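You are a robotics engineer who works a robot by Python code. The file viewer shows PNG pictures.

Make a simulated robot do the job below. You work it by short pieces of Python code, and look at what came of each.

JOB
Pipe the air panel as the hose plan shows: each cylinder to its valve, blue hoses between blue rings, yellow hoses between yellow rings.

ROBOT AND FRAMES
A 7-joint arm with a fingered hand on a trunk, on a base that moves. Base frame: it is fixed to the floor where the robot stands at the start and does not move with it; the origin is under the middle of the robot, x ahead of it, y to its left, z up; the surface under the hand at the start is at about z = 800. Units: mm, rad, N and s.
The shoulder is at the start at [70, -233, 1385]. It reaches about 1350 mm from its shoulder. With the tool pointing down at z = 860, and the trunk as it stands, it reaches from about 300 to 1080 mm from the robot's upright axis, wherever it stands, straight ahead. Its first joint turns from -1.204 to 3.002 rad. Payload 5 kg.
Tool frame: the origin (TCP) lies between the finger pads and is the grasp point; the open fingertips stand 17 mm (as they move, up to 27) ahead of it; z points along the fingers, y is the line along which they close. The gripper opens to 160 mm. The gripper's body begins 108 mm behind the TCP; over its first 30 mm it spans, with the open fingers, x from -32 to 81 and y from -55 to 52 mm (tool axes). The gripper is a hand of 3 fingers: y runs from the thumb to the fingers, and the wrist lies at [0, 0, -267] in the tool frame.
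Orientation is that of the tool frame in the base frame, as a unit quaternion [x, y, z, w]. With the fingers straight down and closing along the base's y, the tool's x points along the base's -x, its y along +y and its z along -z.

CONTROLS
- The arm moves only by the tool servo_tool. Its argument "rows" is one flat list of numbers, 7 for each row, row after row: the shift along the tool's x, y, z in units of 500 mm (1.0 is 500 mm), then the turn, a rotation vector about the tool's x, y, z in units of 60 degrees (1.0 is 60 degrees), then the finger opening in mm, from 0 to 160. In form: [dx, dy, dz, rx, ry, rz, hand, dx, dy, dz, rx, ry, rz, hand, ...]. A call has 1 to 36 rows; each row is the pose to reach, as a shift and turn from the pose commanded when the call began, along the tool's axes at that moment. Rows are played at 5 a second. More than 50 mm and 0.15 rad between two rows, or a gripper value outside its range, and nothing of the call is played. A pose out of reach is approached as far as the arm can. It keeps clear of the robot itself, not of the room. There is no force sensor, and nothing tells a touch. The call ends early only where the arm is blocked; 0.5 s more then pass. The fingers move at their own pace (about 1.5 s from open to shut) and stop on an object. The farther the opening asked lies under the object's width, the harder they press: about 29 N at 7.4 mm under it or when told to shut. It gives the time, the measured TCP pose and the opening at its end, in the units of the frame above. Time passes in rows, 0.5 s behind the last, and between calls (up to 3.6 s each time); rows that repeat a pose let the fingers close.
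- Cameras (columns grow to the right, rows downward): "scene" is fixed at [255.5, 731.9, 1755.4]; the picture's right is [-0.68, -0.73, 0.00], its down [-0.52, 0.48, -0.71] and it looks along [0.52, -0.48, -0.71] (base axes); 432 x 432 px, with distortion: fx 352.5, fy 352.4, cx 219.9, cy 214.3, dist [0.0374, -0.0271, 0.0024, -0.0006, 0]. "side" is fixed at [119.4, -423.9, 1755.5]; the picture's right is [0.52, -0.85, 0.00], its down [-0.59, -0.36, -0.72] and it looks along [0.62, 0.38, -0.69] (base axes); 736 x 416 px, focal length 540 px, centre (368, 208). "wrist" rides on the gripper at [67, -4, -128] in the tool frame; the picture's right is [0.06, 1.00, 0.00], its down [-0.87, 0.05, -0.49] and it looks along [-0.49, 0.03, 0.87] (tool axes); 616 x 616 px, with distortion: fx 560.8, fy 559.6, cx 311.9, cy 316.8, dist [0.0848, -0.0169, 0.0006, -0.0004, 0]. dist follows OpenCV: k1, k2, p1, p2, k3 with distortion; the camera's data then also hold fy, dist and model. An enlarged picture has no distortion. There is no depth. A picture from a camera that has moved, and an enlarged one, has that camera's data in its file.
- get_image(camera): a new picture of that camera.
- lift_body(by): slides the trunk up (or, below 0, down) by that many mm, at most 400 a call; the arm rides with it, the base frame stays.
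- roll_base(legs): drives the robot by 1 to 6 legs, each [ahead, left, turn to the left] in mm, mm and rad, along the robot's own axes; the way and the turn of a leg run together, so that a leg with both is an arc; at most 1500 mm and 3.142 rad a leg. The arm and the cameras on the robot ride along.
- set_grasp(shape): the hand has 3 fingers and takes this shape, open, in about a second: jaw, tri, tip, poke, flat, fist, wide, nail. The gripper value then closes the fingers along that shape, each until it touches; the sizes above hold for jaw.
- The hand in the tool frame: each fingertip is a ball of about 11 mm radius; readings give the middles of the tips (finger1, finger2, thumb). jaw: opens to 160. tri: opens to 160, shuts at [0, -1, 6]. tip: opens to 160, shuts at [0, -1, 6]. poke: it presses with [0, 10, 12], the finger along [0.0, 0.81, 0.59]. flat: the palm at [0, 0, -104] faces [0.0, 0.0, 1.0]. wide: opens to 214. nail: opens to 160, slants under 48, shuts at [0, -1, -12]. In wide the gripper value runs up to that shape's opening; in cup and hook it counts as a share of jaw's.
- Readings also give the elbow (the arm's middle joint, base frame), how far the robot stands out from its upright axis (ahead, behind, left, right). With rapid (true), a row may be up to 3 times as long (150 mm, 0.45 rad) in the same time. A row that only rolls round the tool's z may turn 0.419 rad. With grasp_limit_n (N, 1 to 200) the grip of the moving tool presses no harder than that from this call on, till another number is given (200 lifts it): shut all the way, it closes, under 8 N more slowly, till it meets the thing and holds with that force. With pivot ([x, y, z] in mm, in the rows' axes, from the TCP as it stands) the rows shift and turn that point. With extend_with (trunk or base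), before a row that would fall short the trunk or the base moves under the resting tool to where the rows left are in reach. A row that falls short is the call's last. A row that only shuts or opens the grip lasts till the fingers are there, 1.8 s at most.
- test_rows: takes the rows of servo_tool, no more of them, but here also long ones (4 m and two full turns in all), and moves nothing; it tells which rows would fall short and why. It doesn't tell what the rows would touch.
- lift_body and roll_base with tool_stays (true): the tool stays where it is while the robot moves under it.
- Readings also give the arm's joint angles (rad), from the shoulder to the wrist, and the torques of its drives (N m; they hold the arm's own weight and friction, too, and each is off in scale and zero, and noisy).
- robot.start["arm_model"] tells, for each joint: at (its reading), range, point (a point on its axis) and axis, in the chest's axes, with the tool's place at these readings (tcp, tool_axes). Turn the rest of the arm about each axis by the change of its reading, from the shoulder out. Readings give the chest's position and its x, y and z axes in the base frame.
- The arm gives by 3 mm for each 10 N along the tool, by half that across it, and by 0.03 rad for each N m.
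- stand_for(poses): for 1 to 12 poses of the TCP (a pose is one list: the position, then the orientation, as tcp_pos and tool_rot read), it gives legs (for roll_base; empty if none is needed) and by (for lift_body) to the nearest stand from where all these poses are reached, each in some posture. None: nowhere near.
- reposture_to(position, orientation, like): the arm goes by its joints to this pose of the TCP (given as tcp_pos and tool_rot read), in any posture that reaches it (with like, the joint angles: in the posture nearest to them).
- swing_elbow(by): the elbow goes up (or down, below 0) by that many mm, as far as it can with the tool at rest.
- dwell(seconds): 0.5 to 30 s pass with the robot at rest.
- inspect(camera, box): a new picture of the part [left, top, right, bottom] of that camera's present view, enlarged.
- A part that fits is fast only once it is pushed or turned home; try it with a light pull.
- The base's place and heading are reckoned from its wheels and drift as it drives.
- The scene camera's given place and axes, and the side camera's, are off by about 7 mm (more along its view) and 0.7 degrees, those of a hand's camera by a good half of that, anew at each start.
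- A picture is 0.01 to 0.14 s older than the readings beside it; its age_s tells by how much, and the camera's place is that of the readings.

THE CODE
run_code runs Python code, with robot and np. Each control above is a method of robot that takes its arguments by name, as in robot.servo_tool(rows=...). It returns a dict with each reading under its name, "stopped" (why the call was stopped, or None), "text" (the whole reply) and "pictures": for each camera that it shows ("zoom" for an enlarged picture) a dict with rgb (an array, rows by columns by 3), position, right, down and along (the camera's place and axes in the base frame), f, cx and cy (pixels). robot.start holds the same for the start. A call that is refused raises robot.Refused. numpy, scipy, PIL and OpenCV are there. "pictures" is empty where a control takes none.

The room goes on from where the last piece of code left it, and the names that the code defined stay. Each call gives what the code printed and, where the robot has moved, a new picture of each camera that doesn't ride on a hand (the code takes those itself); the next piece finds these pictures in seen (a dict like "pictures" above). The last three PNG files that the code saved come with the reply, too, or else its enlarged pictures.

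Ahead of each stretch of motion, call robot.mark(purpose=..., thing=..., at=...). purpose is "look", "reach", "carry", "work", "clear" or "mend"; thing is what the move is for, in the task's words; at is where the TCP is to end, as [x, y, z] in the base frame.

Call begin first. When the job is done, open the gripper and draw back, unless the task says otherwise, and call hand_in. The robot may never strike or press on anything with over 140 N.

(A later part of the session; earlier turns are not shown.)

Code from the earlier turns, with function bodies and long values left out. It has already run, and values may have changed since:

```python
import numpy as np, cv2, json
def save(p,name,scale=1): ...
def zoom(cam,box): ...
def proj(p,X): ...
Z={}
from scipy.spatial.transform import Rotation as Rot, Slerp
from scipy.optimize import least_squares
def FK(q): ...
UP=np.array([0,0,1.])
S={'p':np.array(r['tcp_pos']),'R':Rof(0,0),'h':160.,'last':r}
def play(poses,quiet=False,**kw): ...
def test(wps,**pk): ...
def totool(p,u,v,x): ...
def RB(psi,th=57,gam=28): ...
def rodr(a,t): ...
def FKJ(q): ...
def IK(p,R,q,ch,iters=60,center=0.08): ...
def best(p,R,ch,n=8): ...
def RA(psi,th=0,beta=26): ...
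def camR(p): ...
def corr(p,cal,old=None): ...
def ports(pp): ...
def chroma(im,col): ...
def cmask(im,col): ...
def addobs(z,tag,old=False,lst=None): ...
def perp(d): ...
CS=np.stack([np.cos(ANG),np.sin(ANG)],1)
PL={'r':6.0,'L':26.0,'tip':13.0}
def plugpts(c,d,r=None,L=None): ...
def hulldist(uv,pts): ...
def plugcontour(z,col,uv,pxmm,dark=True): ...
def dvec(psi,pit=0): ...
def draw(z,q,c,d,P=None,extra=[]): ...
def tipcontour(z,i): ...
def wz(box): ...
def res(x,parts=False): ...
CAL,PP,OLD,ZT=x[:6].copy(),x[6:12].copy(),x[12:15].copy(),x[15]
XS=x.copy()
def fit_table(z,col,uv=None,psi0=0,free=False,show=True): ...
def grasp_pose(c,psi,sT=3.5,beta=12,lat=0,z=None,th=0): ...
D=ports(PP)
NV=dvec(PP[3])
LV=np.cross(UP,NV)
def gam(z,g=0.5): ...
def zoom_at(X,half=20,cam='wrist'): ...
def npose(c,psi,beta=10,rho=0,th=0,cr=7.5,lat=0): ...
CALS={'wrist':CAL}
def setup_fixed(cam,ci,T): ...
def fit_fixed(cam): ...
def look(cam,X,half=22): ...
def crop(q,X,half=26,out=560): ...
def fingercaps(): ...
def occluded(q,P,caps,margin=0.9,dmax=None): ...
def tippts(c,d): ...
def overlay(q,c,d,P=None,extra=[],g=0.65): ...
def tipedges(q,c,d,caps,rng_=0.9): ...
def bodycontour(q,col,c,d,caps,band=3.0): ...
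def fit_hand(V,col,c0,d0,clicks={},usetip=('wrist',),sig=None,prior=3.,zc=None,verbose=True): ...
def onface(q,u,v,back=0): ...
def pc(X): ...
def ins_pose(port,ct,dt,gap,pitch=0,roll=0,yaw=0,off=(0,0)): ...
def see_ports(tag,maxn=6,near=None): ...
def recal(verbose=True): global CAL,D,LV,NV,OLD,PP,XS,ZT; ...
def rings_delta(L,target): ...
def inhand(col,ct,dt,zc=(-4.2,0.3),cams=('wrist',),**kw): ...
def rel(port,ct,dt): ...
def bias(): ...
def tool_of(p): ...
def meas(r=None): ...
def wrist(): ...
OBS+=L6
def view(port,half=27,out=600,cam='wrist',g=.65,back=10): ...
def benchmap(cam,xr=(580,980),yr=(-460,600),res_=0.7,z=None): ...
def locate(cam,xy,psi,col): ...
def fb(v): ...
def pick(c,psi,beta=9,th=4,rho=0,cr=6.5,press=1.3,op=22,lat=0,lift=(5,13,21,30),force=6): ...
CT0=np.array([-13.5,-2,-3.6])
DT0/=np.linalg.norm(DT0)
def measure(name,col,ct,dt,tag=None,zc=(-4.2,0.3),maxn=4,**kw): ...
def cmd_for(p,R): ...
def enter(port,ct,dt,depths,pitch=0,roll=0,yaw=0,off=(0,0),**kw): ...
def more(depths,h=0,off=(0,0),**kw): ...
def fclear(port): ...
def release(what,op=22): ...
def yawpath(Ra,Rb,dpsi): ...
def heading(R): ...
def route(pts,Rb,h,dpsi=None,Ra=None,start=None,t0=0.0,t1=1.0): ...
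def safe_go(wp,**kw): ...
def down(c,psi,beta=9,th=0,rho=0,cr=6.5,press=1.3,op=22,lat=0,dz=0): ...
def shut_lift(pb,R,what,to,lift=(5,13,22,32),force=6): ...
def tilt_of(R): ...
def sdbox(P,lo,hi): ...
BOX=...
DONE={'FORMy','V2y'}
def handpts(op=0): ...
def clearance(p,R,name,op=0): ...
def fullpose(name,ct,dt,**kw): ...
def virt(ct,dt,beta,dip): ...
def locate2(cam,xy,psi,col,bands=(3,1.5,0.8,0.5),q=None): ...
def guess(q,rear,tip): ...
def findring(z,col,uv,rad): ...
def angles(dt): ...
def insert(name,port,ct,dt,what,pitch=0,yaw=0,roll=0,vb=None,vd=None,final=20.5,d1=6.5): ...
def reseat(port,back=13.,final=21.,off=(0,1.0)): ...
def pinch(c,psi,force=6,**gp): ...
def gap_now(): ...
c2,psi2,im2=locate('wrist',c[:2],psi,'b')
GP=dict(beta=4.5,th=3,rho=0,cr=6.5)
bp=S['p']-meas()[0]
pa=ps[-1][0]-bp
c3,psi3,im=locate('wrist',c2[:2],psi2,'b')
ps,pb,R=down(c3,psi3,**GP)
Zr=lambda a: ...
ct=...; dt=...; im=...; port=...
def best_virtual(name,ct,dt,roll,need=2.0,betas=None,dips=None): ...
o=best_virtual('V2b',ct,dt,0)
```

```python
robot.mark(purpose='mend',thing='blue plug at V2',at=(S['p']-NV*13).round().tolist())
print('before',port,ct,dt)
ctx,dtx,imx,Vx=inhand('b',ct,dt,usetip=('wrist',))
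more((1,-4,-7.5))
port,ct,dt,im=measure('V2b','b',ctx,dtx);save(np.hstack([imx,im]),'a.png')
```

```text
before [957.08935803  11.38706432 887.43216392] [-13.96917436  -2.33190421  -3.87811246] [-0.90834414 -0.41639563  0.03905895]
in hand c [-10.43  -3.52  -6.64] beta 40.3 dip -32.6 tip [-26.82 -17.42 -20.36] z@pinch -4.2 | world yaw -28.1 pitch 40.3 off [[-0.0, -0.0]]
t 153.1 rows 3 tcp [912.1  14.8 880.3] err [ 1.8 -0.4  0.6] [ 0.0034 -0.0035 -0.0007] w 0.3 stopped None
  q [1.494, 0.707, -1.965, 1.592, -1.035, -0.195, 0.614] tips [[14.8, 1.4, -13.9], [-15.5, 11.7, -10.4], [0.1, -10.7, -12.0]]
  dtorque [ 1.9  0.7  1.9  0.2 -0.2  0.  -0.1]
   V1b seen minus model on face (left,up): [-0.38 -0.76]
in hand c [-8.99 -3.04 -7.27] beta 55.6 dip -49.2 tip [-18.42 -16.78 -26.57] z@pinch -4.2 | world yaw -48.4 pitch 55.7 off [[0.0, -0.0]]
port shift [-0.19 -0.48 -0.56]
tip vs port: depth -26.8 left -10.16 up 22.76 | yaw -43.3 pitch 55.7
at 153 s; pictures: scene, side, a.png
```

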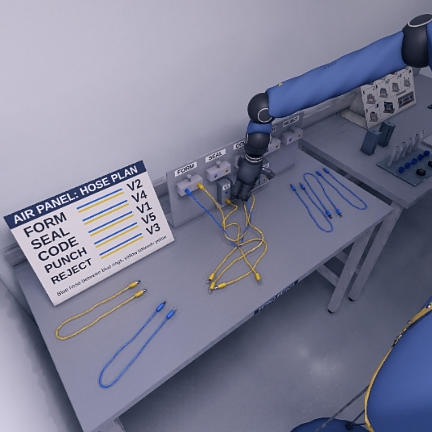

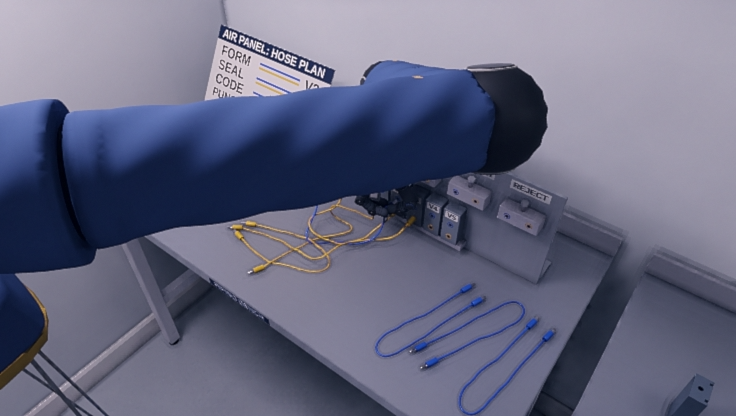

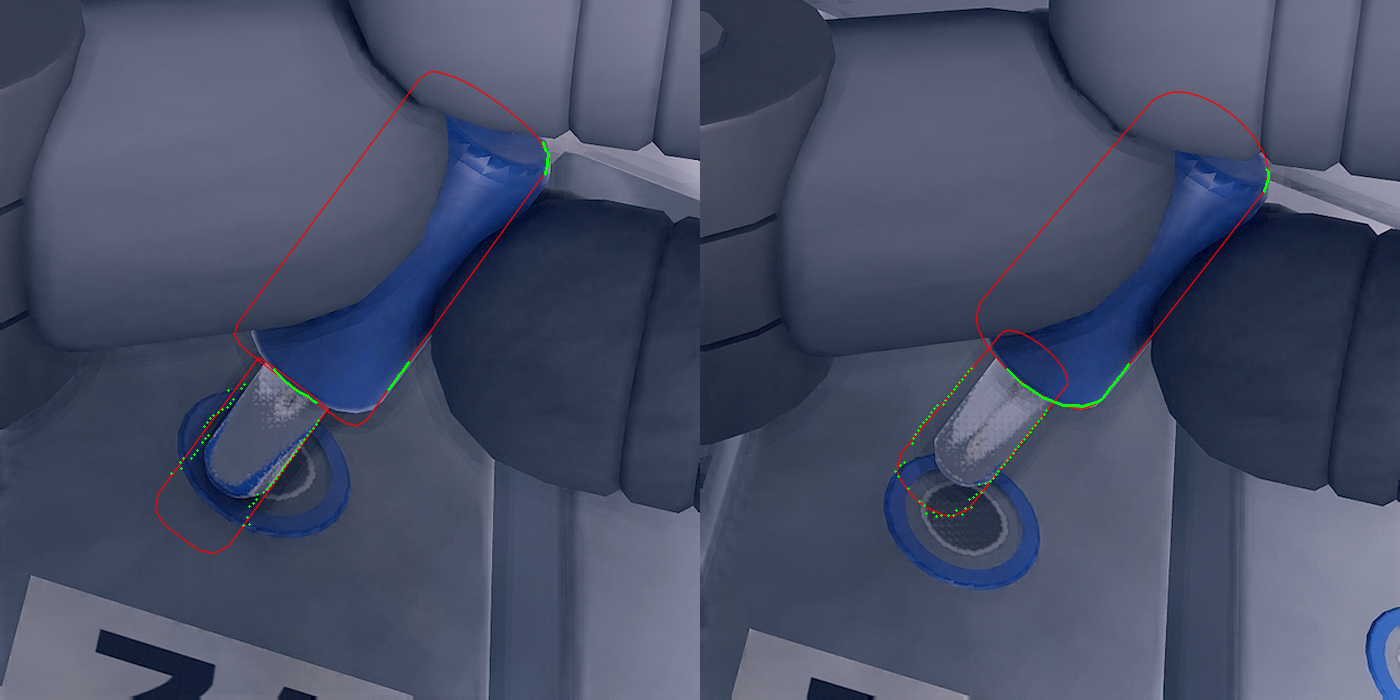

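```python
from scipy.sparse import lil_matrix
def nudge(q,v):
    r=dict(q);r['position']=q['position']+v[:3];R=Rot.from_rotvec(v[3:]).as_matrix()@camR(q);r['right'],r['down'],r['along']=R.T;return r
def bundle():
    global CAL,PP,D,NV,LV
    tags=[t for t in dict.fromkeys(o['tag'] for o in OBS)];G={t:[o for o in OBS if o['tag']==t] for t in tags}
    cal0=CAL.copy()
    def f(x):
        cal,pp,old=x[:6],x[6:12],x[12:15];Dd=ports(pp);out=[(cal[:3]-cal0[:3])/0.5,(cal[3:]-cal0[3:])/0.003,(old-OLD)/[2,2,.004]]
        for i,t in enumerate(tags):
            v=x[15+6*i:21+6*i];out+= [v[:3]/0.55,v[3:]/0.0018]
            for o in G[t]:
                q=nudge(corr(o['cam'],cal,old if o['old'] else None),v);X=Dd[o['name']]
                out.append((proj(q,X)-o['uv'])*((X-q['position'])@q['along'])/q['f']/0.05)
        return np.concatenate(out)
    so=least_squares(f,np.r_[CAL,PP,OLD,np.zeros(6*len(tags))],x_scale='jac',loss='soft_l1',f_scale=2);x=so.x
    sd=np.sqrt(np.diag(np.linalg.inv(so.jac.T@so.jac)))
    print('cal',x[:6].round(4),'pp',x[6:12].round(4),'\nsd',sd[:12].round(3),'cost',so.cost,len(so.fun)-len(x))
    print(np.c_[x[15:].reshape(-1,6)[:,:3].round(2),(x[15:].reshape(-1,6)[:,3:]*1e3).round(1)],tags)
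    return x
xb=bundle()
print(CAL,PP)
```

```text
cal [-4.7797 -1.2147  0.4472  0.0053 -0.0045 -0.0024] pp [952.9848 -37.1162 847.9974  -0.0867  38.0021 138.0475] 
sd [0.466 0.449 0.453 0.001 0.001 0.001 0.48  0.537 0.551 0.001 0.047 0.104] cost 20.04122024154298 70
[[ 0.14  0.16  0.14  0.8  -1.   -0.  ]
 [-0.12 -0.19  0.33 -0.4  -0.1   0.3 ]
 [-0.11 -0.27  0.38 -1.3  -0.1   1.5 ]
 [-0.15 -0.01 -0.13 -0.1   0.9   0.3 ]
 [ 0.09  0.67 -0.02 -1.3  -0.8   1.1 ]
 [ 0.02 -0.08  0.04 -0.3  -0.1  -0.1 ]
 [ 0.34 -0.72  0.4  -0.3   0.   -4.1 ]
 [ 0.2   0.26  0.29 -0.5  -0.6   0.4 ]
 [-0.57  0.06 -0.62  0.1   1.5   0.1 ]
 [ 0.15  0.17 -0.41  0.6   0.3  -1.7 ]
 [-0.21 -0.17 -0.93 -0.3   1.3  -0.6 ]
 [ 0.18  0.08  0.27  0.3  -0.6  -0.  ]] ['w0', 'w1', 'w2', 'w3', 'w5', 'w6', 'm22', 'm32', 'm43', 'm53', 'm62', 'm64']
[-4.91397765 -1.43459212  0.35453898  0.00356197 -0.00100142 -0.00291509] [952.38956922 -36.30614363 848.59255186  -0.0893287   37.92614421 137.66309598]
at 153 s; pictures: none, as the robot has not moved
```

```python
CAL=xb[:6].copy();PP=xb[6:12].copy();PP[4:]=38,138;OLD=xb[12:15].copy();CALS['wrist']=CAL;D=ports(PP);NV=dvec(PP[3]);LV=np.cross(UP,NV)
for cam in ('side','scene'): fit_fixed(cam)
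def samp(img,P): return cv2.remap(img,P[...,0].astype(np.float32),P[...,1].astype(np.float32),cv2.INTER_LINEAR)
def ringfit(q,name,plug=None,X0=None):
    X0=D[name].copy() if X0 is None else X0.copy();ch,_=chroma(q['rgb'],name[-1]);caps=fingercaps();h,w=ch.shape
    a=np.linspace(0,2*np.pi,90,endpoint=False);U=np.outer(np.cos(a),LV)+np.outer(np.sin(a),UP);s=q['f']/((X0-q['position'])@q['along'])
    for it,rng_ in enumerate((1.9,1.0,0.6)):
        pts=[];kind=[]
        for r0,sg in ((8.0,-1),(6.0,1)):
            t=np.arange(r0-rng_,r0+rng_,0.04);P=proj(q,(X0+U[:,None]*t[None,:,None]).reshape(-1,3)).reshape(len(a),len(t),2)
            g=sg*np.gradient(samp(ch,P),axis=1);k=g.argmax(1);mid=P[:,len(t)//2]
            ok=(g.max(1)>0.3*np.percentile(g.max(1),70))&(k>0)&(k<len(t)-1)&~occluded(q,mid,caps,margin=0.8)&(mid[:,0]>3)&(mid[:,0]<w-4)&(mid[:,1]>3)&(mid[:,1]<h-4)
            if plug is not None:
                ok&=(hulldist(proj(q,plugpts(*plug)),mid)>1.0*s)&(hulldist(proj(q,tippts(*plug)),mid)>1.0*s)
            pts+=list(U[ok]*t[k[ok]][:,None]);kind+=[sg<0]*int(ok.sum())
        if len(pts)<50: return None
        pts=np.array(pts);y=np.stack([pts@LV,pts@UP],1);kind=np.array(kind)
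        so=least_squares(lambda v:np.r_[(np.linalg.norm(y-v[:2],axis=1)-np.where(kind,v[2],v[3]))/0.08,(v[2]-RR[0])/0.03,(v[3]-RR[1])/0.03],[0,0,*RR],loss='cauchy')
        X0=X0+LV*so.x[0]+UP*so.x[1]
    return X0,so.x[2:],len(pts),np.median(np.abs(so.fun))*0.08
RR=[7.95,6.05]
for n in ('V1b','V2b'):
    q=look('wrist',D[n],half=12);print(n,end=' ');o=ringfit(q,n,plug=None)
    if o: print((pc(o[0])-pc(D[n])).round(2),o[1:])
    uv=findring(q,n[-1],proj(q,D[n]),8*q['f']/((D[n]-q['position'])@q['along']))
    if uv is not None: print('   disc',(pc(onface(q,*uv))-pc(D[n])).round(2))
def hullsamples(uv,step):
    H=uv[cv2.convexHull(uv.astype(np.float32),returnPoints=False)[:,0]];ce=H.mean(0);E=np.roll(H,-1,0)-H;L=np.linalg.norm(E,axis=1);cs=np.r_[0,np.cumsum(L)]
    t=np.arange(0,cs[-1],step);i=np.searchsorted(cs,t,side='right')-1;P=H[i]+E[i]*((t-cs[i])/L[i])[:,None];N=np.stack([E[i,1],-E[i,0]],1)/L[i,None]
    N*=np.sign(((P-ce)*N).sum(1))[:,None];return P,N
def edges(img,P,N,rng_,sign,thr):
    t=np.arange(-rng_,rng_,0.5);g=np.gradient(samp(img,P[:,None]+N[:,None]*t[None,:,None]),axis=1);g=np.abs(g) if sign==0 else sign*g
    g=g*np.exp(-0.5*(t/rng_)**2);k=g.argmax(1);ok=(g.max(1)>thr)&(k>0)&(k<len(t)-1);return (P+N*t[k][:,None])[ok]
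def fit_edge(q,col,c0,d0,zc=(-4.0,0.25),dprior=0.12,usetip=True,clicks=None):
    caps=fingercaps();pm,Rm=meas();s=q['f']/((c0-q['position'])@q['along']);ch,im=chroma(q['rgb'],col);lg=np.log(im.mean(2)+8)
    def rob(r): return np.sign(r)*np.sqrt(np.log1p(r**2))
    def solve(c,d):
        for it,rg in enumerate((2.5,1.5,0.9,0.6,0.45)):
            P,N=hullsamples(proj(q,plugpts(c,d,r=5.92,L=24.85)),0.3*s);ok=~occluded(q,P,caps,margin=-0.3)
            hx=proj(q,np.array([c-d*t for t in np.arange(11,20,1.5)]));ok&=np.min(np.linalg.norm(P[:,None]-hx[None],axis=2),1)>3.4*s
            PB=edges(ch,P[ok],N[ok],rg*s,-1,0.004);PT_=np.zeros((0,2))
            if usetip and it>=1:
                P,N=hullsamples(proj(q,tippts(c,d)),0.3*s);ok=(hulldist(proj(q,plugpts(c,d)),P)>0.8*s)&~occluded(q,P,caps);PT_=edges(lg,P[ok],N[ok],min(rg,1.0)*s,0,0.005)
            e=0.1 if it>=2 else 0.35
            def f(v):
                cc=v[:3];dd=dvec(v[3],v[4]);ct=Rm.T@(cc-pm);dt=Rm.T@dd
                out=[(cc-c0)/3,(dd-d0)/dprior,[((ct+dt*(-7.5-ct[0])/dt[0])[2]-zc[0])/zc[1]]]
                if len(PB): out.append(rob(hulldist(proj(q,plugpts(cc,dd,r=5.92,L=24.85)),PB)/s/e)*0.55)
                if len(PT_): out.append(rob(hulldist(proj(q,tippts(cc,dd)),PT_)/s/e)*0.45)
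                if clicks is not None: out.append(hulldist(proj(q,tippts(cc,dd)),np.array(clicks,float))/s/0.12)
                return np.concatenate(out)
            v=least_squares(f,np.r_[c,np.arctan2(d[1],d[0]),np.arcsin(d[2])],x_scale=[1,1,1,.05,.05]).x;c=v[:3];d=dvec(v[3],v[4])
        n=(np.abs(hulldist(proj(q,plugpts(c,d,r=5.92,L=24.85)),PB))<0.15*s).sum()+((np.abs(hulldist(proj(q,tippts(c,d)),PT_))<0.15*s).sum() if len(PT_) else 0)
        return n,c,d,PB,PT_
    ct0=Rm.T@(c0-pm);dt0=Rm.T@d0;b,dp=angles(dt0);cands=[]
    for db in (0,6,-5,12):
        cv,dv=virt(ct0,dt0,b+db,dp);cands.append(solve(pm+Rm@cv,Rm@dv))
    n,c,d,PB,PT_=max(cands,key=lambda t:t[0]);ct=Rm.T@(c-pm);dt=Rm.T@d
    print('in hand c',ct.round(2),'beta %.1f dip %.1f'%angles(dt),'tip',(ct+dt*25.5).round(2),'inliers',[int(k[0]) for k in cands])
    return ct,dt,overlay(q,c,d,np.vstack([PB,PT_]))
def inhand(col,ct,dt,**kw):
    pm,Rm=meas();c0=pm+Rm@ct;d0=Rm@dt;q=crop(look('wrist',c0+d0*9,half=27),c0+d0*9,half=27,out=700)
    a,b,im=fit_edge(q,col,c0,d0,**kw);return a,b,im,[q]
ct=np.array([-13,-2,-3.9]);dt=np.array([-0.9,-0.43,0.04]);dt/=np.linalg.norm(dt)
ct,dt,im,V=inhand('b',ct,dt);save(im,'a.png')
```

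```text
side [-0.2043 -5.5901  0.6074 -0.0052 -0.0045 -0.0106] port rms 0.13 plug 1.1
scene [ 0.4095 -0.0071  6.5677 -0.004  -0.0066 -0.0011] port rms 0.38 plug 1.09
V1b [ 0.   -0.09 -0.5 ] (array([7.56570574, 5.53424471]), 114, np.float64(0.04250234881281578))
   disc [-0.    0.01 -0.58]
V2b [ 0.   -0.14 -0.54] (array([7.57239472, 5.53831209]), 107, np.float64(0.03955020848399737))
in hand c [-11.28  -3.23  -4.13] beta 30.6 dip -2.6 tip [-33.21 -16.19  -5.29] inliers [139, 138, 117, 140]
at 153 s; pictures: a.png
```

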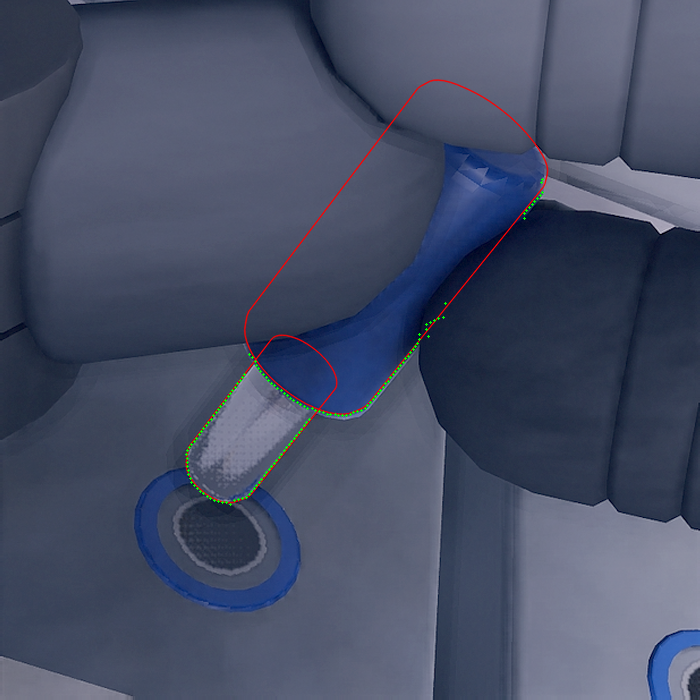

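```python
RR=[7.53,5.52]
import inspect as _i
def ringfit(q,name,plug=None,X0=None):
    X0=D[name].copy() if X0 is None else X0.copy();ch,_=chroma(q['rgb'],name[-1]);caps=fingercaps();h,w=ch.shape
    a=np.linspace(0,2*np.pi,90,endpoint=False);U=np.outer(np.cos(a),LV)+np.outer(np.sin(a),UP);s=q['f']/((X0-q['position'])@q['along'])
    for it,rng_ in enumerate((2.2,1.0,0.5)):
        pts=[];kind=[]
        for r0,sg in ((RR[0],-1),(RR[1],1)):
            t=np.arange(r0-rng_,r0+rng_,0.03);P=proj(q,(X0+U[:,None]*t[None,:,None]).reshape(-1,3)).reshape(len(a),len(t),2)
            g=sg*np.gradient(samp(ch,P),axis=1);k=g.argmax(1);mid=P[:,len(t)//2]
            ok=(g.max(1)>0.3*np.percentile(g.max(1),70))&(k>0)&(k<len(t)-1)&~occluded(q,mid,caps,margin=0.8)&(mid[:,0]>3)&(mid[:,0]<w-4)&(mid[:,1]>3)&(mid[:,1]<h-4)
            if plug is not None:
                ok&=(hulldist(proj(q,plugpts(*plug)),mid)>1.0*s)&(hulldist(proj(q,tippts(*plug)),mid)>1.0*s)
            pts+=list(U[ok]*t[k[ok]][:,None]);kind+=[sg<0]*int(ok.sum())
        if len(pts)<50: return None
        pts=np.array(pts);y=np.stack([pts@LV,pts@UP],1);kind=np.array(kind)
        so=least_squares(lambda v:(np.linalg.norm(y-v,axis=1)-np.where(kind,*RR))/0.08,[0,0],loss='cauchy')
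        X0=X0+LV*so.x[0]+UP*so.x[1]
    return X0,len(pts),np.median(np.abs(so.fun))*0.08
# plug dimensions from flat-lying plugs, with edges
def dims(z,col,c,psi):
    q=corr(z,CAL);q['cam']='wrist';v=np.r_[c[:2],np.radians(psi),5.9,24.8,25.5,3.1];ch,im=chroma(q['rgb'],col);lg=np.log(im.mean(2)+8);s=q['f']/((c-q['position'])@q['along'])
    def tp(c,d,e,rt):
        a,b=perp(d);ring=CS@np.stack([a,b]);return np.vstack([c+d*s_+ring*r_ for s_,r_ in ((12.4,rt),(e-1.4,rt),(e-0.4,rt-.5),(e,rt-1.4))])
    for rg in (2.5,1.2,0.7,0.5,0.4):
        cc=np.array([v[0],v[1],ZT+6]);d=dvec(v[2]);P,N=hullsamples(proj(q,plugpts(cc,d,v[3],v[4])),0.3*s)
        hx=proj(q,np.array([cc-d*t for t in np.arange(11,20,1.5)]));ok=np.min(np.linalg.norm(P[:,None]-hx[None],axis=2),1)>3.0*s;PB=edges(ch,P[ok],N[ok],rg*s,-1,0.003)
        P,N=hullsamples(proj(q,tp(cc,d,v[5],v[6])),0.3*s);ok=hulldist(proj(q,plugpts(cc,d)),P)>0.8*s;PT_=edges(lg,P[ok],N[ok],min(rg,.8)*s,0,0.004)
        def f(v):
            cc=np.array([v[0],v[1],ZT+6]);d=dvec(v[2]);return np.r_[hulldist(proj(q,plugpts(cc,d,v[3],v[4])),PB)/s/.1,hulldist(proj(q,tp(cc,d,v[5],v[6])),PT_)/s/.1*(rg<2),(v[5]-25.5)/2,(v[6]-3.1)/.5]
        v=least_squares(f,v,loss='cauchy',x_scale=[1,1,.05,1,1,1,1]).x
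    print('r %.2f L %.2f tipend %.2f rt %.2f'%tuple(v[3:]));return overlay(q,np.array([v[0],v[1],ZT+6]),dvec(v[2]),np.vstack([PB,PT_]))
ims=[dims(Z['w5'][0],'y',np.array([791,18.5,806.]),54.3),dims(Z['w4'][0],'y',np.array([XS[19],XS[20],806.]),36.8),dims(Z['w3'][2],'b',np.array([XS[25],XS[26],806.]),-60),dims(Z['w3'][1],'y',np.array([XS[19],XS[20],806.]),36.8)]
save(np.hstack(ims[:3]),'a.png')
pm,Rm=meas();c0=pm+Rm@ct;d0=Rm@dt
save(np.hstack([overlay(crop(look(cam,c0+d0*12,half=35),c0+d0*12,half=35),c0,d0) for cam in ('side','scene')]),'b.png')
```

```text
r 6.11 L 24.39 tipend 24.96 rt 3.03
r 6.02 L 24.49 tipend 25.06 rt 3.02
r 5.84 L 24.00 tipend 25.58 rt 3.03
r 6.05 L 24.01 tipend 24.79 rt 3.03
at 153 s; pictures: a.png, b.png
```

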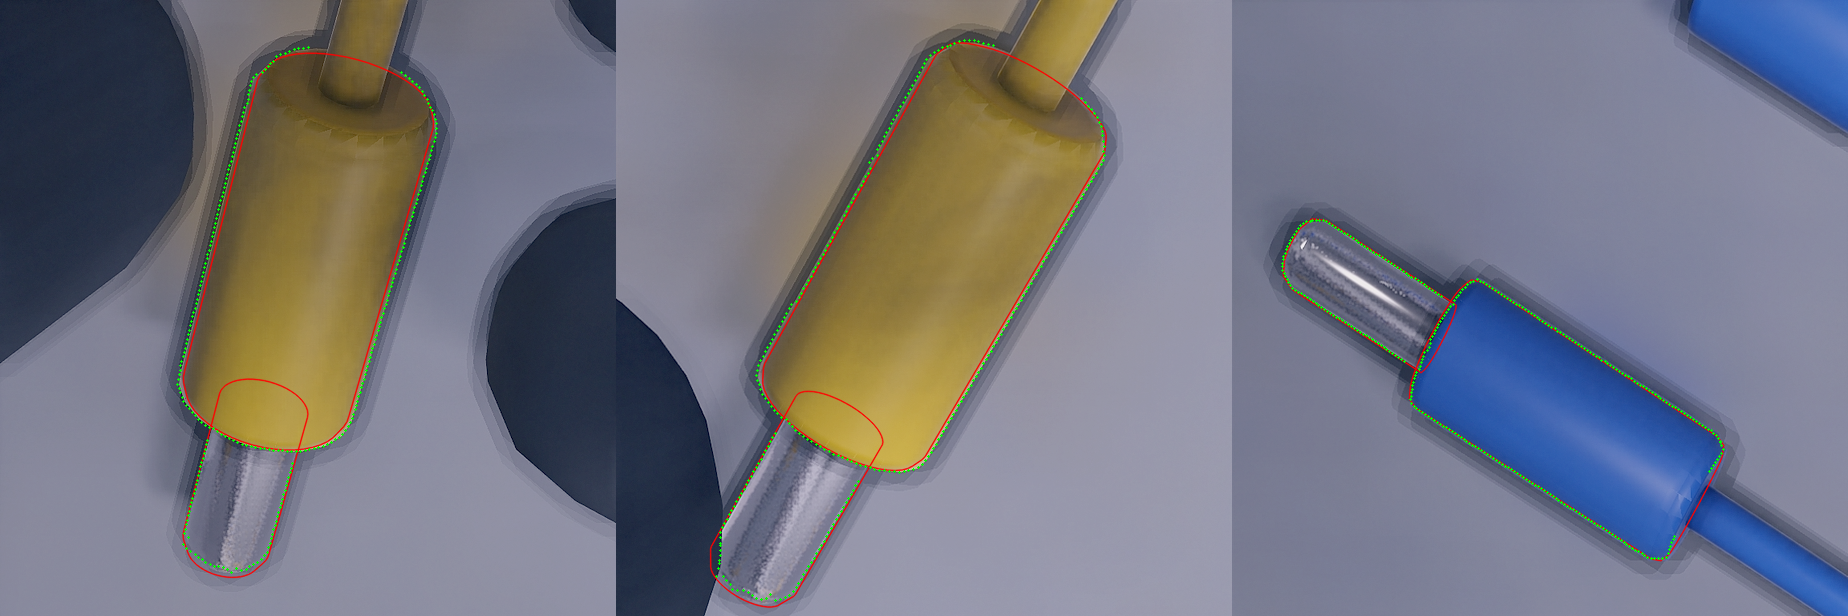

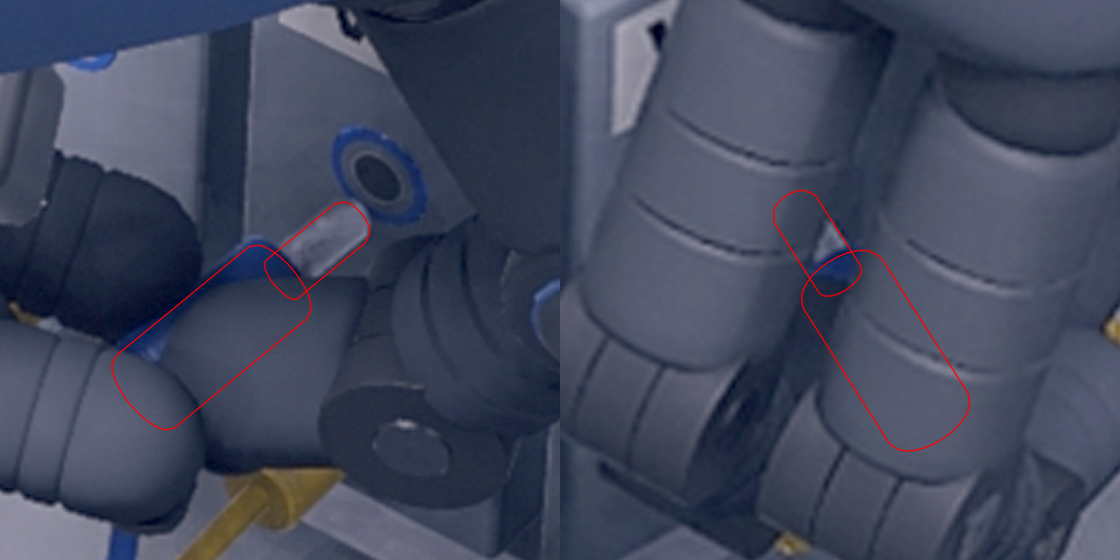

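```python
PL.update(r=6.0,L=24.2,tip=13.4)   # tip end 25.5 from the body's middle
def tippts(c,d):
    a,b=perp(d);ring=CS@np.stack([a,b]);e=25.5;rr=2.3
    return np.vstack([c+d*12.1+ring*3.0]+[c+d*(e-rr+rr*np.sin(t))+ring*(3.0-rr+rr*np.cos(t)) for t in np.radians([0,22,45,68,90])])
def ring_obs(name,plug,cams=('wrist',)):
    pm,Rm=meas();q0=corr(wrist(),CAL);out=[]
    for n in sorted(D,key=lambda n:np.linalg.norm(D[n]-D[name]))[:9]:
        if n in DONE or np.linalg.norm(D[n]-D[name])>125 or (D[n]-q0['position'])@q0['along']<50: continue
        uv=proj(q0,D[n])
        if not(15<uv[0]<600 and 15<uv[1]<600): continue
        q=look('wrist',D[n],half=11)
        if n!=name and occluded(q,proj(q,D[n])[None],fingercaps(),margin=2)[0]: continue
        o=ringfit(q,n,plug=plug)
        if o and o[2]<0.07 and (o[1]>=90 or n==name): out.append((n,q,proj(q,o[0]),o[1],(pc(o[0])-pc(D[n]))[1:]))
    print('  rings',[(n,k,e.round(2).tolist()) for n,q,uv,k,e in out])
    return out
def port_here(name,obs):
    """where the port is in the frame that the wrist camera's own pose defines"""
    pm,Rm=meas();pr=meas(S['last'])[0];m=((pr-pm)+0)/2
    def f(v):
        out=[(v[:3]-m)/0.42,v[3:]/0.0018]
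        for n,q,uv,k,e in obs:
            qq=nudge(q,v);X=D[n];out.append((proj(qq,X)-uv)*((X-qq['position'])@qq['along'])/qq['f']/0.05)
        return np.concatenate(out)
    v=least_squares(f,np.zeros(6),x_scale=[1,1,1,.003,.003,.003]).x;q=corr(wrist(),CAL);qq=nudge(q,v)
    return q['position']+camR(q)@camR(qq).T@(D[name]-qq['position'])
def fit_multi(Q,col,c0,d0,zc=(-4.0,0.25),dprior=0.12,starts=(0,6,-5,12),usetip=True):
    caps=fingercaps();pm,Rm=meas();I=[]
    for q in Q:
        ch,im=chroma(q['rgb'],col);I.append((ch,np.log(im.mean(2)+8),q['f']/((c0-q['position'])@q['along'])))
    rob=lambda r:np.sign(r)*np.sqrt(np.log1p(r**2))
    def solve(c,d):
        for it,rg in enumerate((2.5,1.5,0.9,0.6,0.45)):
            E=[]
            for q,(ch,lg,s) in zip(Q,I):
                w=q['cam']=='wrist';PB=PT_=np.zeros((0,2))
                if w or it>=2:
                    P,N=hullsamples(proj(q,plugpts(c,d)),0.3*s);ok=~occluded(q,P,caps,margin=-0.3 if w else 1.0)
                    hx=proj(q,np.array([c-d*t for t in np.arange(11,20,1.5)]));ok&=np.min(np.linalg.norm(P[:,None]-hx[None],axis=2),1)>3.4*s
                    if ok.any(): PB=edges(ch,P[ok],N[ok],(rg if w else rg*1.5)*s,-1,0.004 if w else 0.002)
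                if usetip and it>=(1 if w else 2):
                    P,N=hullsamples(proj(q,tippts(c,d)),0.3*s);ok=(hulldist(proj(q,plugpts(c,d)),P)>0.8*s)&~occluded(q,P,caps)
                    if ok.any(): PT_=edges(lg,P[ok],N[ok],min(rg,1.0)*s*(1 if w else 1.4),0,0.005 if w else 0.003)
                E.append((PB,PT_))
            def f(v):
                cc=v[:3];dd=dvec(v[3],v[4]);ct=Rm.T@(cc-pm);dt=Rm.T@dd
                out=[(cc-c0)/3,(dd-d0)/dprior,[((ct+dt*(-7.5-ct[0])/dt[0])[2]-zc[0])/zc[1]]]
                for q,(ch,lg,s),(PB,PT_) in zip(Q,I,E):
                    e=(0.1 if it>=2 else 0.35) if q['cam']=='wrist' else 0.3
                    if len(PB): out.append(rob(hulldist(proj(q,plugpts(cc,dd)),PB)/s/e)*0.55)
                    if len(PT_): out.append(rob(hulldist(proj(q,tippts(cc,dd)),PT_)/s/e)*0.45)
                return np.concatenate(out)
            v=least_squares(f,np.r_[c,np.arctan2(d[1],d[0]),np.arcsin(d[2])],x_scale=[1,1,1,.05,.05]).x;c=v[:3];d=dvec(v[3],v[4])
        q,s,(PB,PT_)=Q[0],I[0][2],E[0]
        n=(np.abs(hulldist(proj(q,plugpts(c,d)),PB))<0.15*s).sum()+((np.abs(hulldist(proj(q,tippts(c,d)),PT_))<0.15*s).sum() if len(PT_) else 0)
        return n,c,d,E
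    ct0=Rm.T@(c0-pm);dt0=Rm.T@d0;b,dp=angles(dt0);cands=[]
    for db in starts:
        cv,dv=virt(ct0,dt0,b+db,dp);cands.append(solve(pm+Rm@cv,Rm@dv))
    n,c,d,E=max(cands,key=lambda t:t[0]);ct=Rm.T@(c-pm);dt=Rm.T@d
    print('in hand c',ct.round(2),'beta %.1f dip %.1f'%angles(dt),'tip',(ct+dt*25.5).round(2),'z@pinch %.2f'%(ct+dt*(-7.5-ct[0])/dt[0])[2],'inliers',[int(k[0]) for k in cands],'dips',[round(angles(Rm.T@k[2])[1],1) for k in cands])
    return ct,dt,np.hstack([overlay(q,c,d,np.vstack(e)) for q,e in zip(Q,E)])
def inhand(col,ct,dt,extra=[],**kw):
    pm,Rm=meas();c0=pm+Rm@ct;d0=Rm@dt;q=crop(look('wrist',c0+d0*9,half=27),c0+d0*9,half=27,out=700)
    a,b,im=fit_multi([q]+extra,col,c0,d0,**kw);return a,b,im,[q]
def sideview(name,port,ct,dt,cam='side'):
    pm,Rm=meas();c0=pm+Rm@ct;d0=Rm@dt;q=crop(look(cam,c0+d0*15,half=27),c0+d0*15,half=27,out=700)
    o=ringfit(q,name,plug=(c0,d0))
    if o is None or o[2]>0.15: print('  no ring in',cam,None if o is None else o[1:]);return None
    sh=proj(q,o[0])-proj(q,port);q['cx']+=sh[0];q['cy']+=sh[1];print('  ',cam,'ring',o[1:],'shift px',sh.round(1));return q
ct,dt,im,V=inhand('b',ct,dt);pm,Rm=meas()
obs=ring_obs('V2b',(pm+Rm@ct,Rm@dt));port=port_here('V2b',obs);print(pc(port)-pc(D['V2b']));rel(port,ct,dt)
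qs=sideview('V2b',port,ct,dt)
if qs is not None:
    ct_,dt_,im,V=inhand('b',ct,dt,extra=[qs],zc=(-4,1.5),starts=(0,));rel(port,ct_,dt_)
save(im,'a.png')
```

```text
in hand c [-11.23  -3.51  -4.29] beta 30.3 dip -3.9 tip [-33.18 -16.37  -6.02] z@pinch -3.99 inliers [135, 136, 136, 135] dips [np.float64(-3.9), np.float64(-3.9), np.float64(-3.9), np.float64(-3.9)]
  rings [('V2b', 144, [-0.14, -0.56]), ('V1b', 180, [-0.09, -0.49])]
[-0.22151366 -0.20107262 -0.35948933]
tip vs port: depth -10.6 left -4.14 up 4.88 | yaw -11.0 pitch 12.4
  no ring in side (155, np.float64(0.20801490892374286))
at 153 s; pictures: a.png
```

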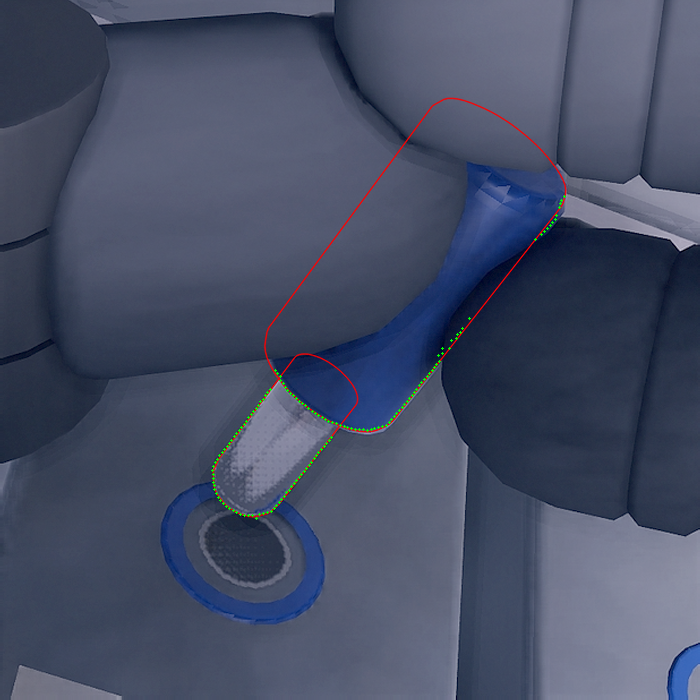

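```python
def sideview(name,port,ct,dt,cam='side'):
    pm,Rm=meas();c0=pm+Rm@ct;d0=Rm@dt;q=crop(look(cam,c0+d0*15,half=27),c0+d0*15,half=27,out=700)
    o=ringfit(q,name,plug=(c0,d0))
    if o is None or o[2]>0.3: print('  no ring in',cam,None if o is None else o[1:]);return None
    sh=proj(q,o[0])-proj(q,port);q['cx']+=sh[0];q['cy']+=sh[1];print('  ',cam,'ring',o[1:],'shift px',sh.round(1));return q
qs=sideview('V2b',port,ct,dt)
ct_,dt_,im,V=inhand('b',ct,dt,extra=[qs],zc=(-4,1.5),starts=(0,));rel(port,ct_,dt_)
save(im,'a.png')
pm,Rm=meas();q=V[0];tip=pm+Rm@(ct+dt*23.2);r_=(tip-q['position']);r_/=np.linalg.norm(r_)
o=gam(qs,.6).copy()
for k in (-3,0,3): cv2.circle(o,tuple(int(round(t)) for t in proj(qs,tip+r_*k)),int(3*700/54),(255,0,0) if k==0 else ((0,255,0) if k>0 else (255,255,0)),1)
cv2.drawMarker(o,tuple(int(round(t)) for t in proj(qs,port)),(0,255,255),0,14,1)
save(o[150:450,250:550],'b.png',3)
```

```text
side ring (153, np.float64(0.17362098129539394)) shift px [ 1.  -7.2]
in hand c [-11.58  -3.5   -3.81] beta 30.5 dip -4.2 tip [-33.5  -16.39  -5.68] z@pinch -3.47 inliers [137] dips [np.float64(-4.2)]
tip vs port: depth -10.3 left -4.06 up 4.58 | yaw -11.1 pitch 12.7
at 153 s; pictures: a.png, b.png
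```

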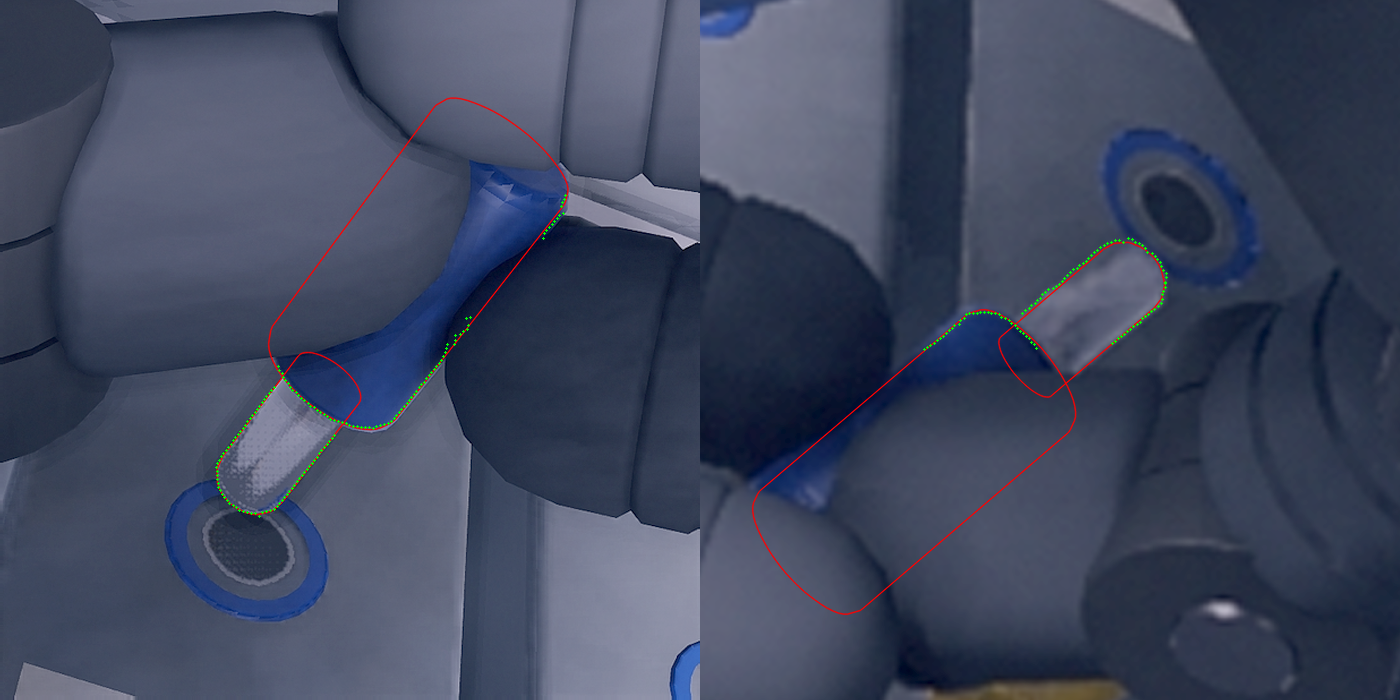

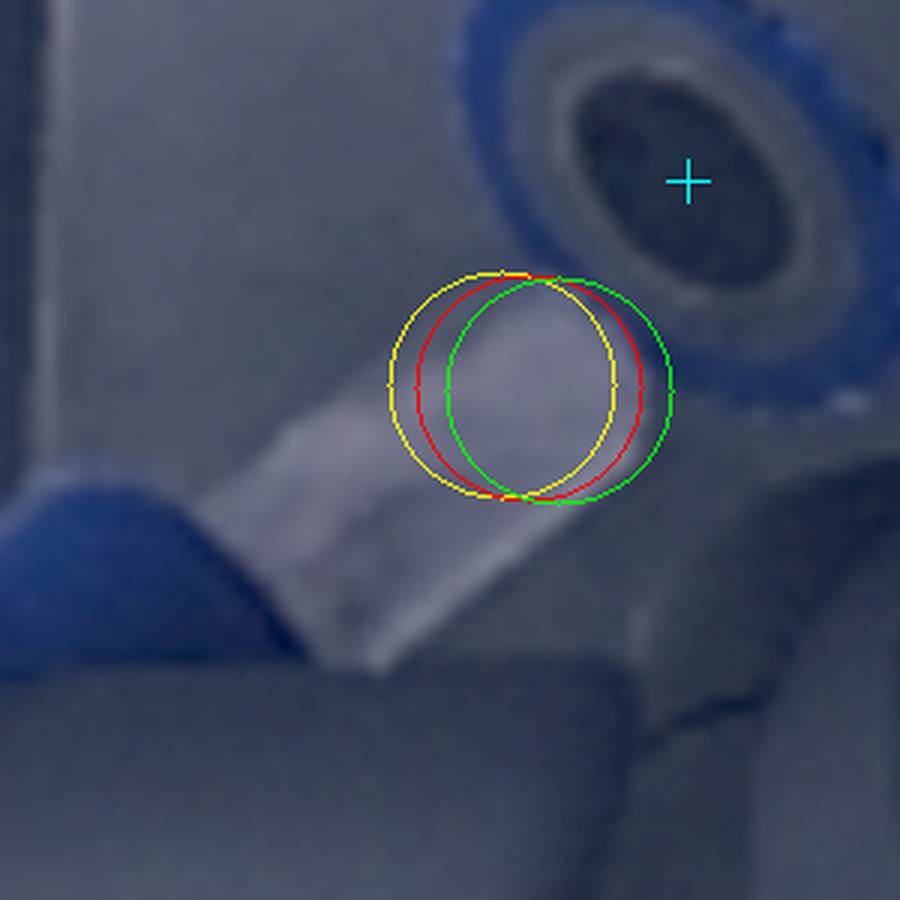

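```python
ct,dt=(ct+ct_)/2,(dt+dt_)/2;dt/=np.linalg.norm(dt);rel(port,ct,dt)
for kw in (dict(pitch=8,yaw=-8),dict(pitch=9,yaw=-6),dict(pitch=8,yaw=-8,roll=-15),dict(pitch=6,yaw=-8,roll=-25),dict(pitch=8,yaw=-8,roll=15),dict(pitch=10,yaw=-9)):
    print(kw,clearance(*ins_pose(D['V2b'],ct,dt,-5.5,**kw),'V2b'))
print(best_virtual('V2b',ct,dt,0))
```

```text
tip vs port: depth -10.4 left -4.10 up 4.73 | yaw -11.0 pitch 12.5
{'pitch': 8, 'yaw': -8} {'thumb': (0.1, 26.0), 'front': (10.8, 27.7), 'rear': (35.3, 28.6), 'palm': (-9.1, 97.5), 'box': (-1.6, 99.0), 'wrist': (21.8, 99.0)}
{'pitch': 9, 'yaw': -6} {'thumb': (-0.8, 25.7), 'front': (11.5, 26.9), 'rear': (35.3, 27.8), 'palm': (-7.9, 99.0), 'box': (0.9, 99.0), 'wrist': (23.0, 99.0)}
{'pitch': 8, 'yaw': -8, 'roll': -15} {'thumb': (1.3, 28.5), 'front': (10.0, 21.1), 'rear': (35.2, 30.0), 'palm': (-5.2, 63.3), 'box': (-11.0, 94.2), 'wrist': (6.7, 80.3)}
{'pitch': 6, 'yaw': -8, 'roll': -25} {'thumb': (-1.4, 30.9), 'front': (9.7, 15.8), 'rear': (34.8, 32.2), 'palm': (-16.6, 39.3), 'box': (-20.6, 71.4), 'wrist': (-7.1, 52.1)}
{'pitch': 8, 'yaw': -8, 'roll': 15} {'thumb': (-0.6, 22.9), 'front': (11.6, 30.1), 'rear': (35.3, 26.6), 'palm': (-6.5, 99.0), 'box': (-2.0, 99.0), 'wrist': (18.8, 99.0)}
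{'pitch': 10, 'yaw': -9} {'thumb': (2.4, 24.8), 'front': (10.5, 27.0), 'rear': (35.4, 27.0), 'palm': (-4.7, 96.4), 'box': (0.6, 99.0), 'wrist': (24.4, 99.0)}
(np.float64(22.80350850198276), np.float64(16.4), np.float64(14.0), {'thumb': (2.3, 28.6), 'front': (0.5, 31.9), 'rear': (26.1, 24.6), 'palm': (5.1, 99.0), 'box': (8.4, 99.0), 'wrist': (33.5, 99.0)})
at 153 s; pictures: none, as the robot has not moved
```

```python
import inspect as _i
print(ct,dt,port,angles(dt)); print(S.keys()); print(CT0,DT0,GP); print(D)
```

```text
[-11.40138891  -3.5089267   -4.04941085] [-0.860392   -0.50473068 -0.07051625] [956.90378226  10.52232916 885.63794634] (np.float64(30.39711124213617), np.float64(-4.043639383140465))
dict_keys(['p', 'R', 'h', 'last', 'm', 'mfor', 'ins', 'tq0'])
[-13.5  -2.   -3.6] [-0.98530174 -0.13885059  0.09950372] {'beta': 4.5, 'th': 3, 'rho': 0, 'cr': 6.5}
{'FORMb': array([975.84856874, 225.89189046, 985.99743567]), 'FORMy': array([971.69152625, 178.07223971, 985.99743567]), 'SEALb': array([965.45596252, 106.34276359, 985.99743567]), 'SEALy': array([961.29892003,  58.52311284, 985.99743567]), 'CODEb': array([955.0633563 , -13.20636329, 985.99743567]), 'CODEy': array([950.90631381, -61.02601403, 985.99743567]), 'PUNCHb': array([ 944.67075008, -132.75549016,  985.99743567]), 'PUNCHy': array([ 940.51370759, -180.57514091,  985.99743567]), 'REJECTb': array([ 934.27814386, -252.30461703,  985.99743567]), 'REJECTy': array([ 930.12110137, -300.12426778,  985.99743567]), 'V1b': array([961.29892003,  58.52311284, 885.99743567]), 'V1y': array([961.29892003,  58.52311284, 847.99743567]), 'V2b': array([957.14187754,  10.70346209, 885.99743567]), 'V2y': array([957.14187754,  10.70346209, 847.99743567]), 'V3b': array([952.98483505, -37.11618866, 885.99743567]), 'V3y': array([952.98483505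, -37.11618866, 847.99743567]), 'V4b': array([948.82779257, -84.93583941, 885.99743567]), 'V4y': array([948.82779257, -84.93583941, 847.99743567]), 'V5b': array([ 944.67075008, -132.75549016,  885.99743567]), 'V5y': array([ 944.67075008, -132.75549016,  847.99743567])}
at 153 s; pictures: none, as the robot has not moved
```

```python
print(BOX)
def measure(name,col,ct,dt,zc=(-3.9,0.25),side=False,**kw):
    ct,dt,im,V=inhand(col,ct,dt,zc=zc,**kw)
    pm,Rm=meas();obs=ring_obs(name,(pm+Rm@ct,Rm@dt));port=port_here(name,obs)
    print('port shift',(pc(port)-pc(D[name])).round(2),'ct',ct.round(2),'angles',np.round(angles(dt),1));rel(port,ct,dt)
    return port,ct,dt,im
p_,c_,d_,im=measure('V2b','b',ct,dt)
save(im,'a.png')
save(np.hstack([view(port,half=45,cam='side',out=600),view(port,half=60,cam='scene',out=600)]),'b.png')
save(gam(wrist(),.7),'c.png')
```

```text
[(array([  0.,  76., -17.]), array([ 37., 116.,  85.])), (array([  0.,  28., -17.]), array([37., 68., 85.])), (array([  0., -20., -17.]), array([37., 20., 85.])), (array([  0., -68., -17.]), array([ 37., -28.,  85.])), (array([   0., -116.,  -17.]), array([ 37., -76.,  85.])), (array([  0., 197., 118.]), array([ 37., 283., 159.])), (array([  0.,  77., 118.]), array([ 37., 163., 159.])), (array([  0., -43., 118.]), array([ 37.,  43., 159.])), (array([   0., -163.,  118.]), array([ 37., -77., 159.])), (array([   0., -283.,  118.]), array([  37., -197.,  159.])), (array([  9., 231., 159.]), array([ 26., 249., 178.])), (array([  9., 111., 159.]), array([ 26., 129., 178.])), (array([  9.,  -9., 159.]), array([ 26.,   9., 178.])), (array([   9., -129.,  159.]), array([  26., -111.,  178.])), (array([   9., -249.,  159.]), array([  26., -231.,  178.])), (array([  37., -310.,  -48.]), array([ 45., 310., 210.]))]
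in hand c [-11.3   -3.54  -4.19] beta 30.3 dip -3.9 tip [-33.27 -16.36  -5.94] z@pinch -3.89 inliers [133, 134, 134, 135] dips [np.float64(-3.9), np.float64(-3.9), np.float64(-3.9), np.float64(-3.9)]
  rings [('V2b', 144, [-0.14, -0.56]), ('V1b', 180, [-0.09, -0.49])]
port shift [-0.22 -0.2  -0.36] ct [-11.3   -3.54  -4.19] angles [30.3 -3.9]
tip vs port: depth -10.5 left -4.10 up 4.81 | yaw -10.9 pitch 12.4
at 153 s; pictures: a.png, b.png, c.png
```

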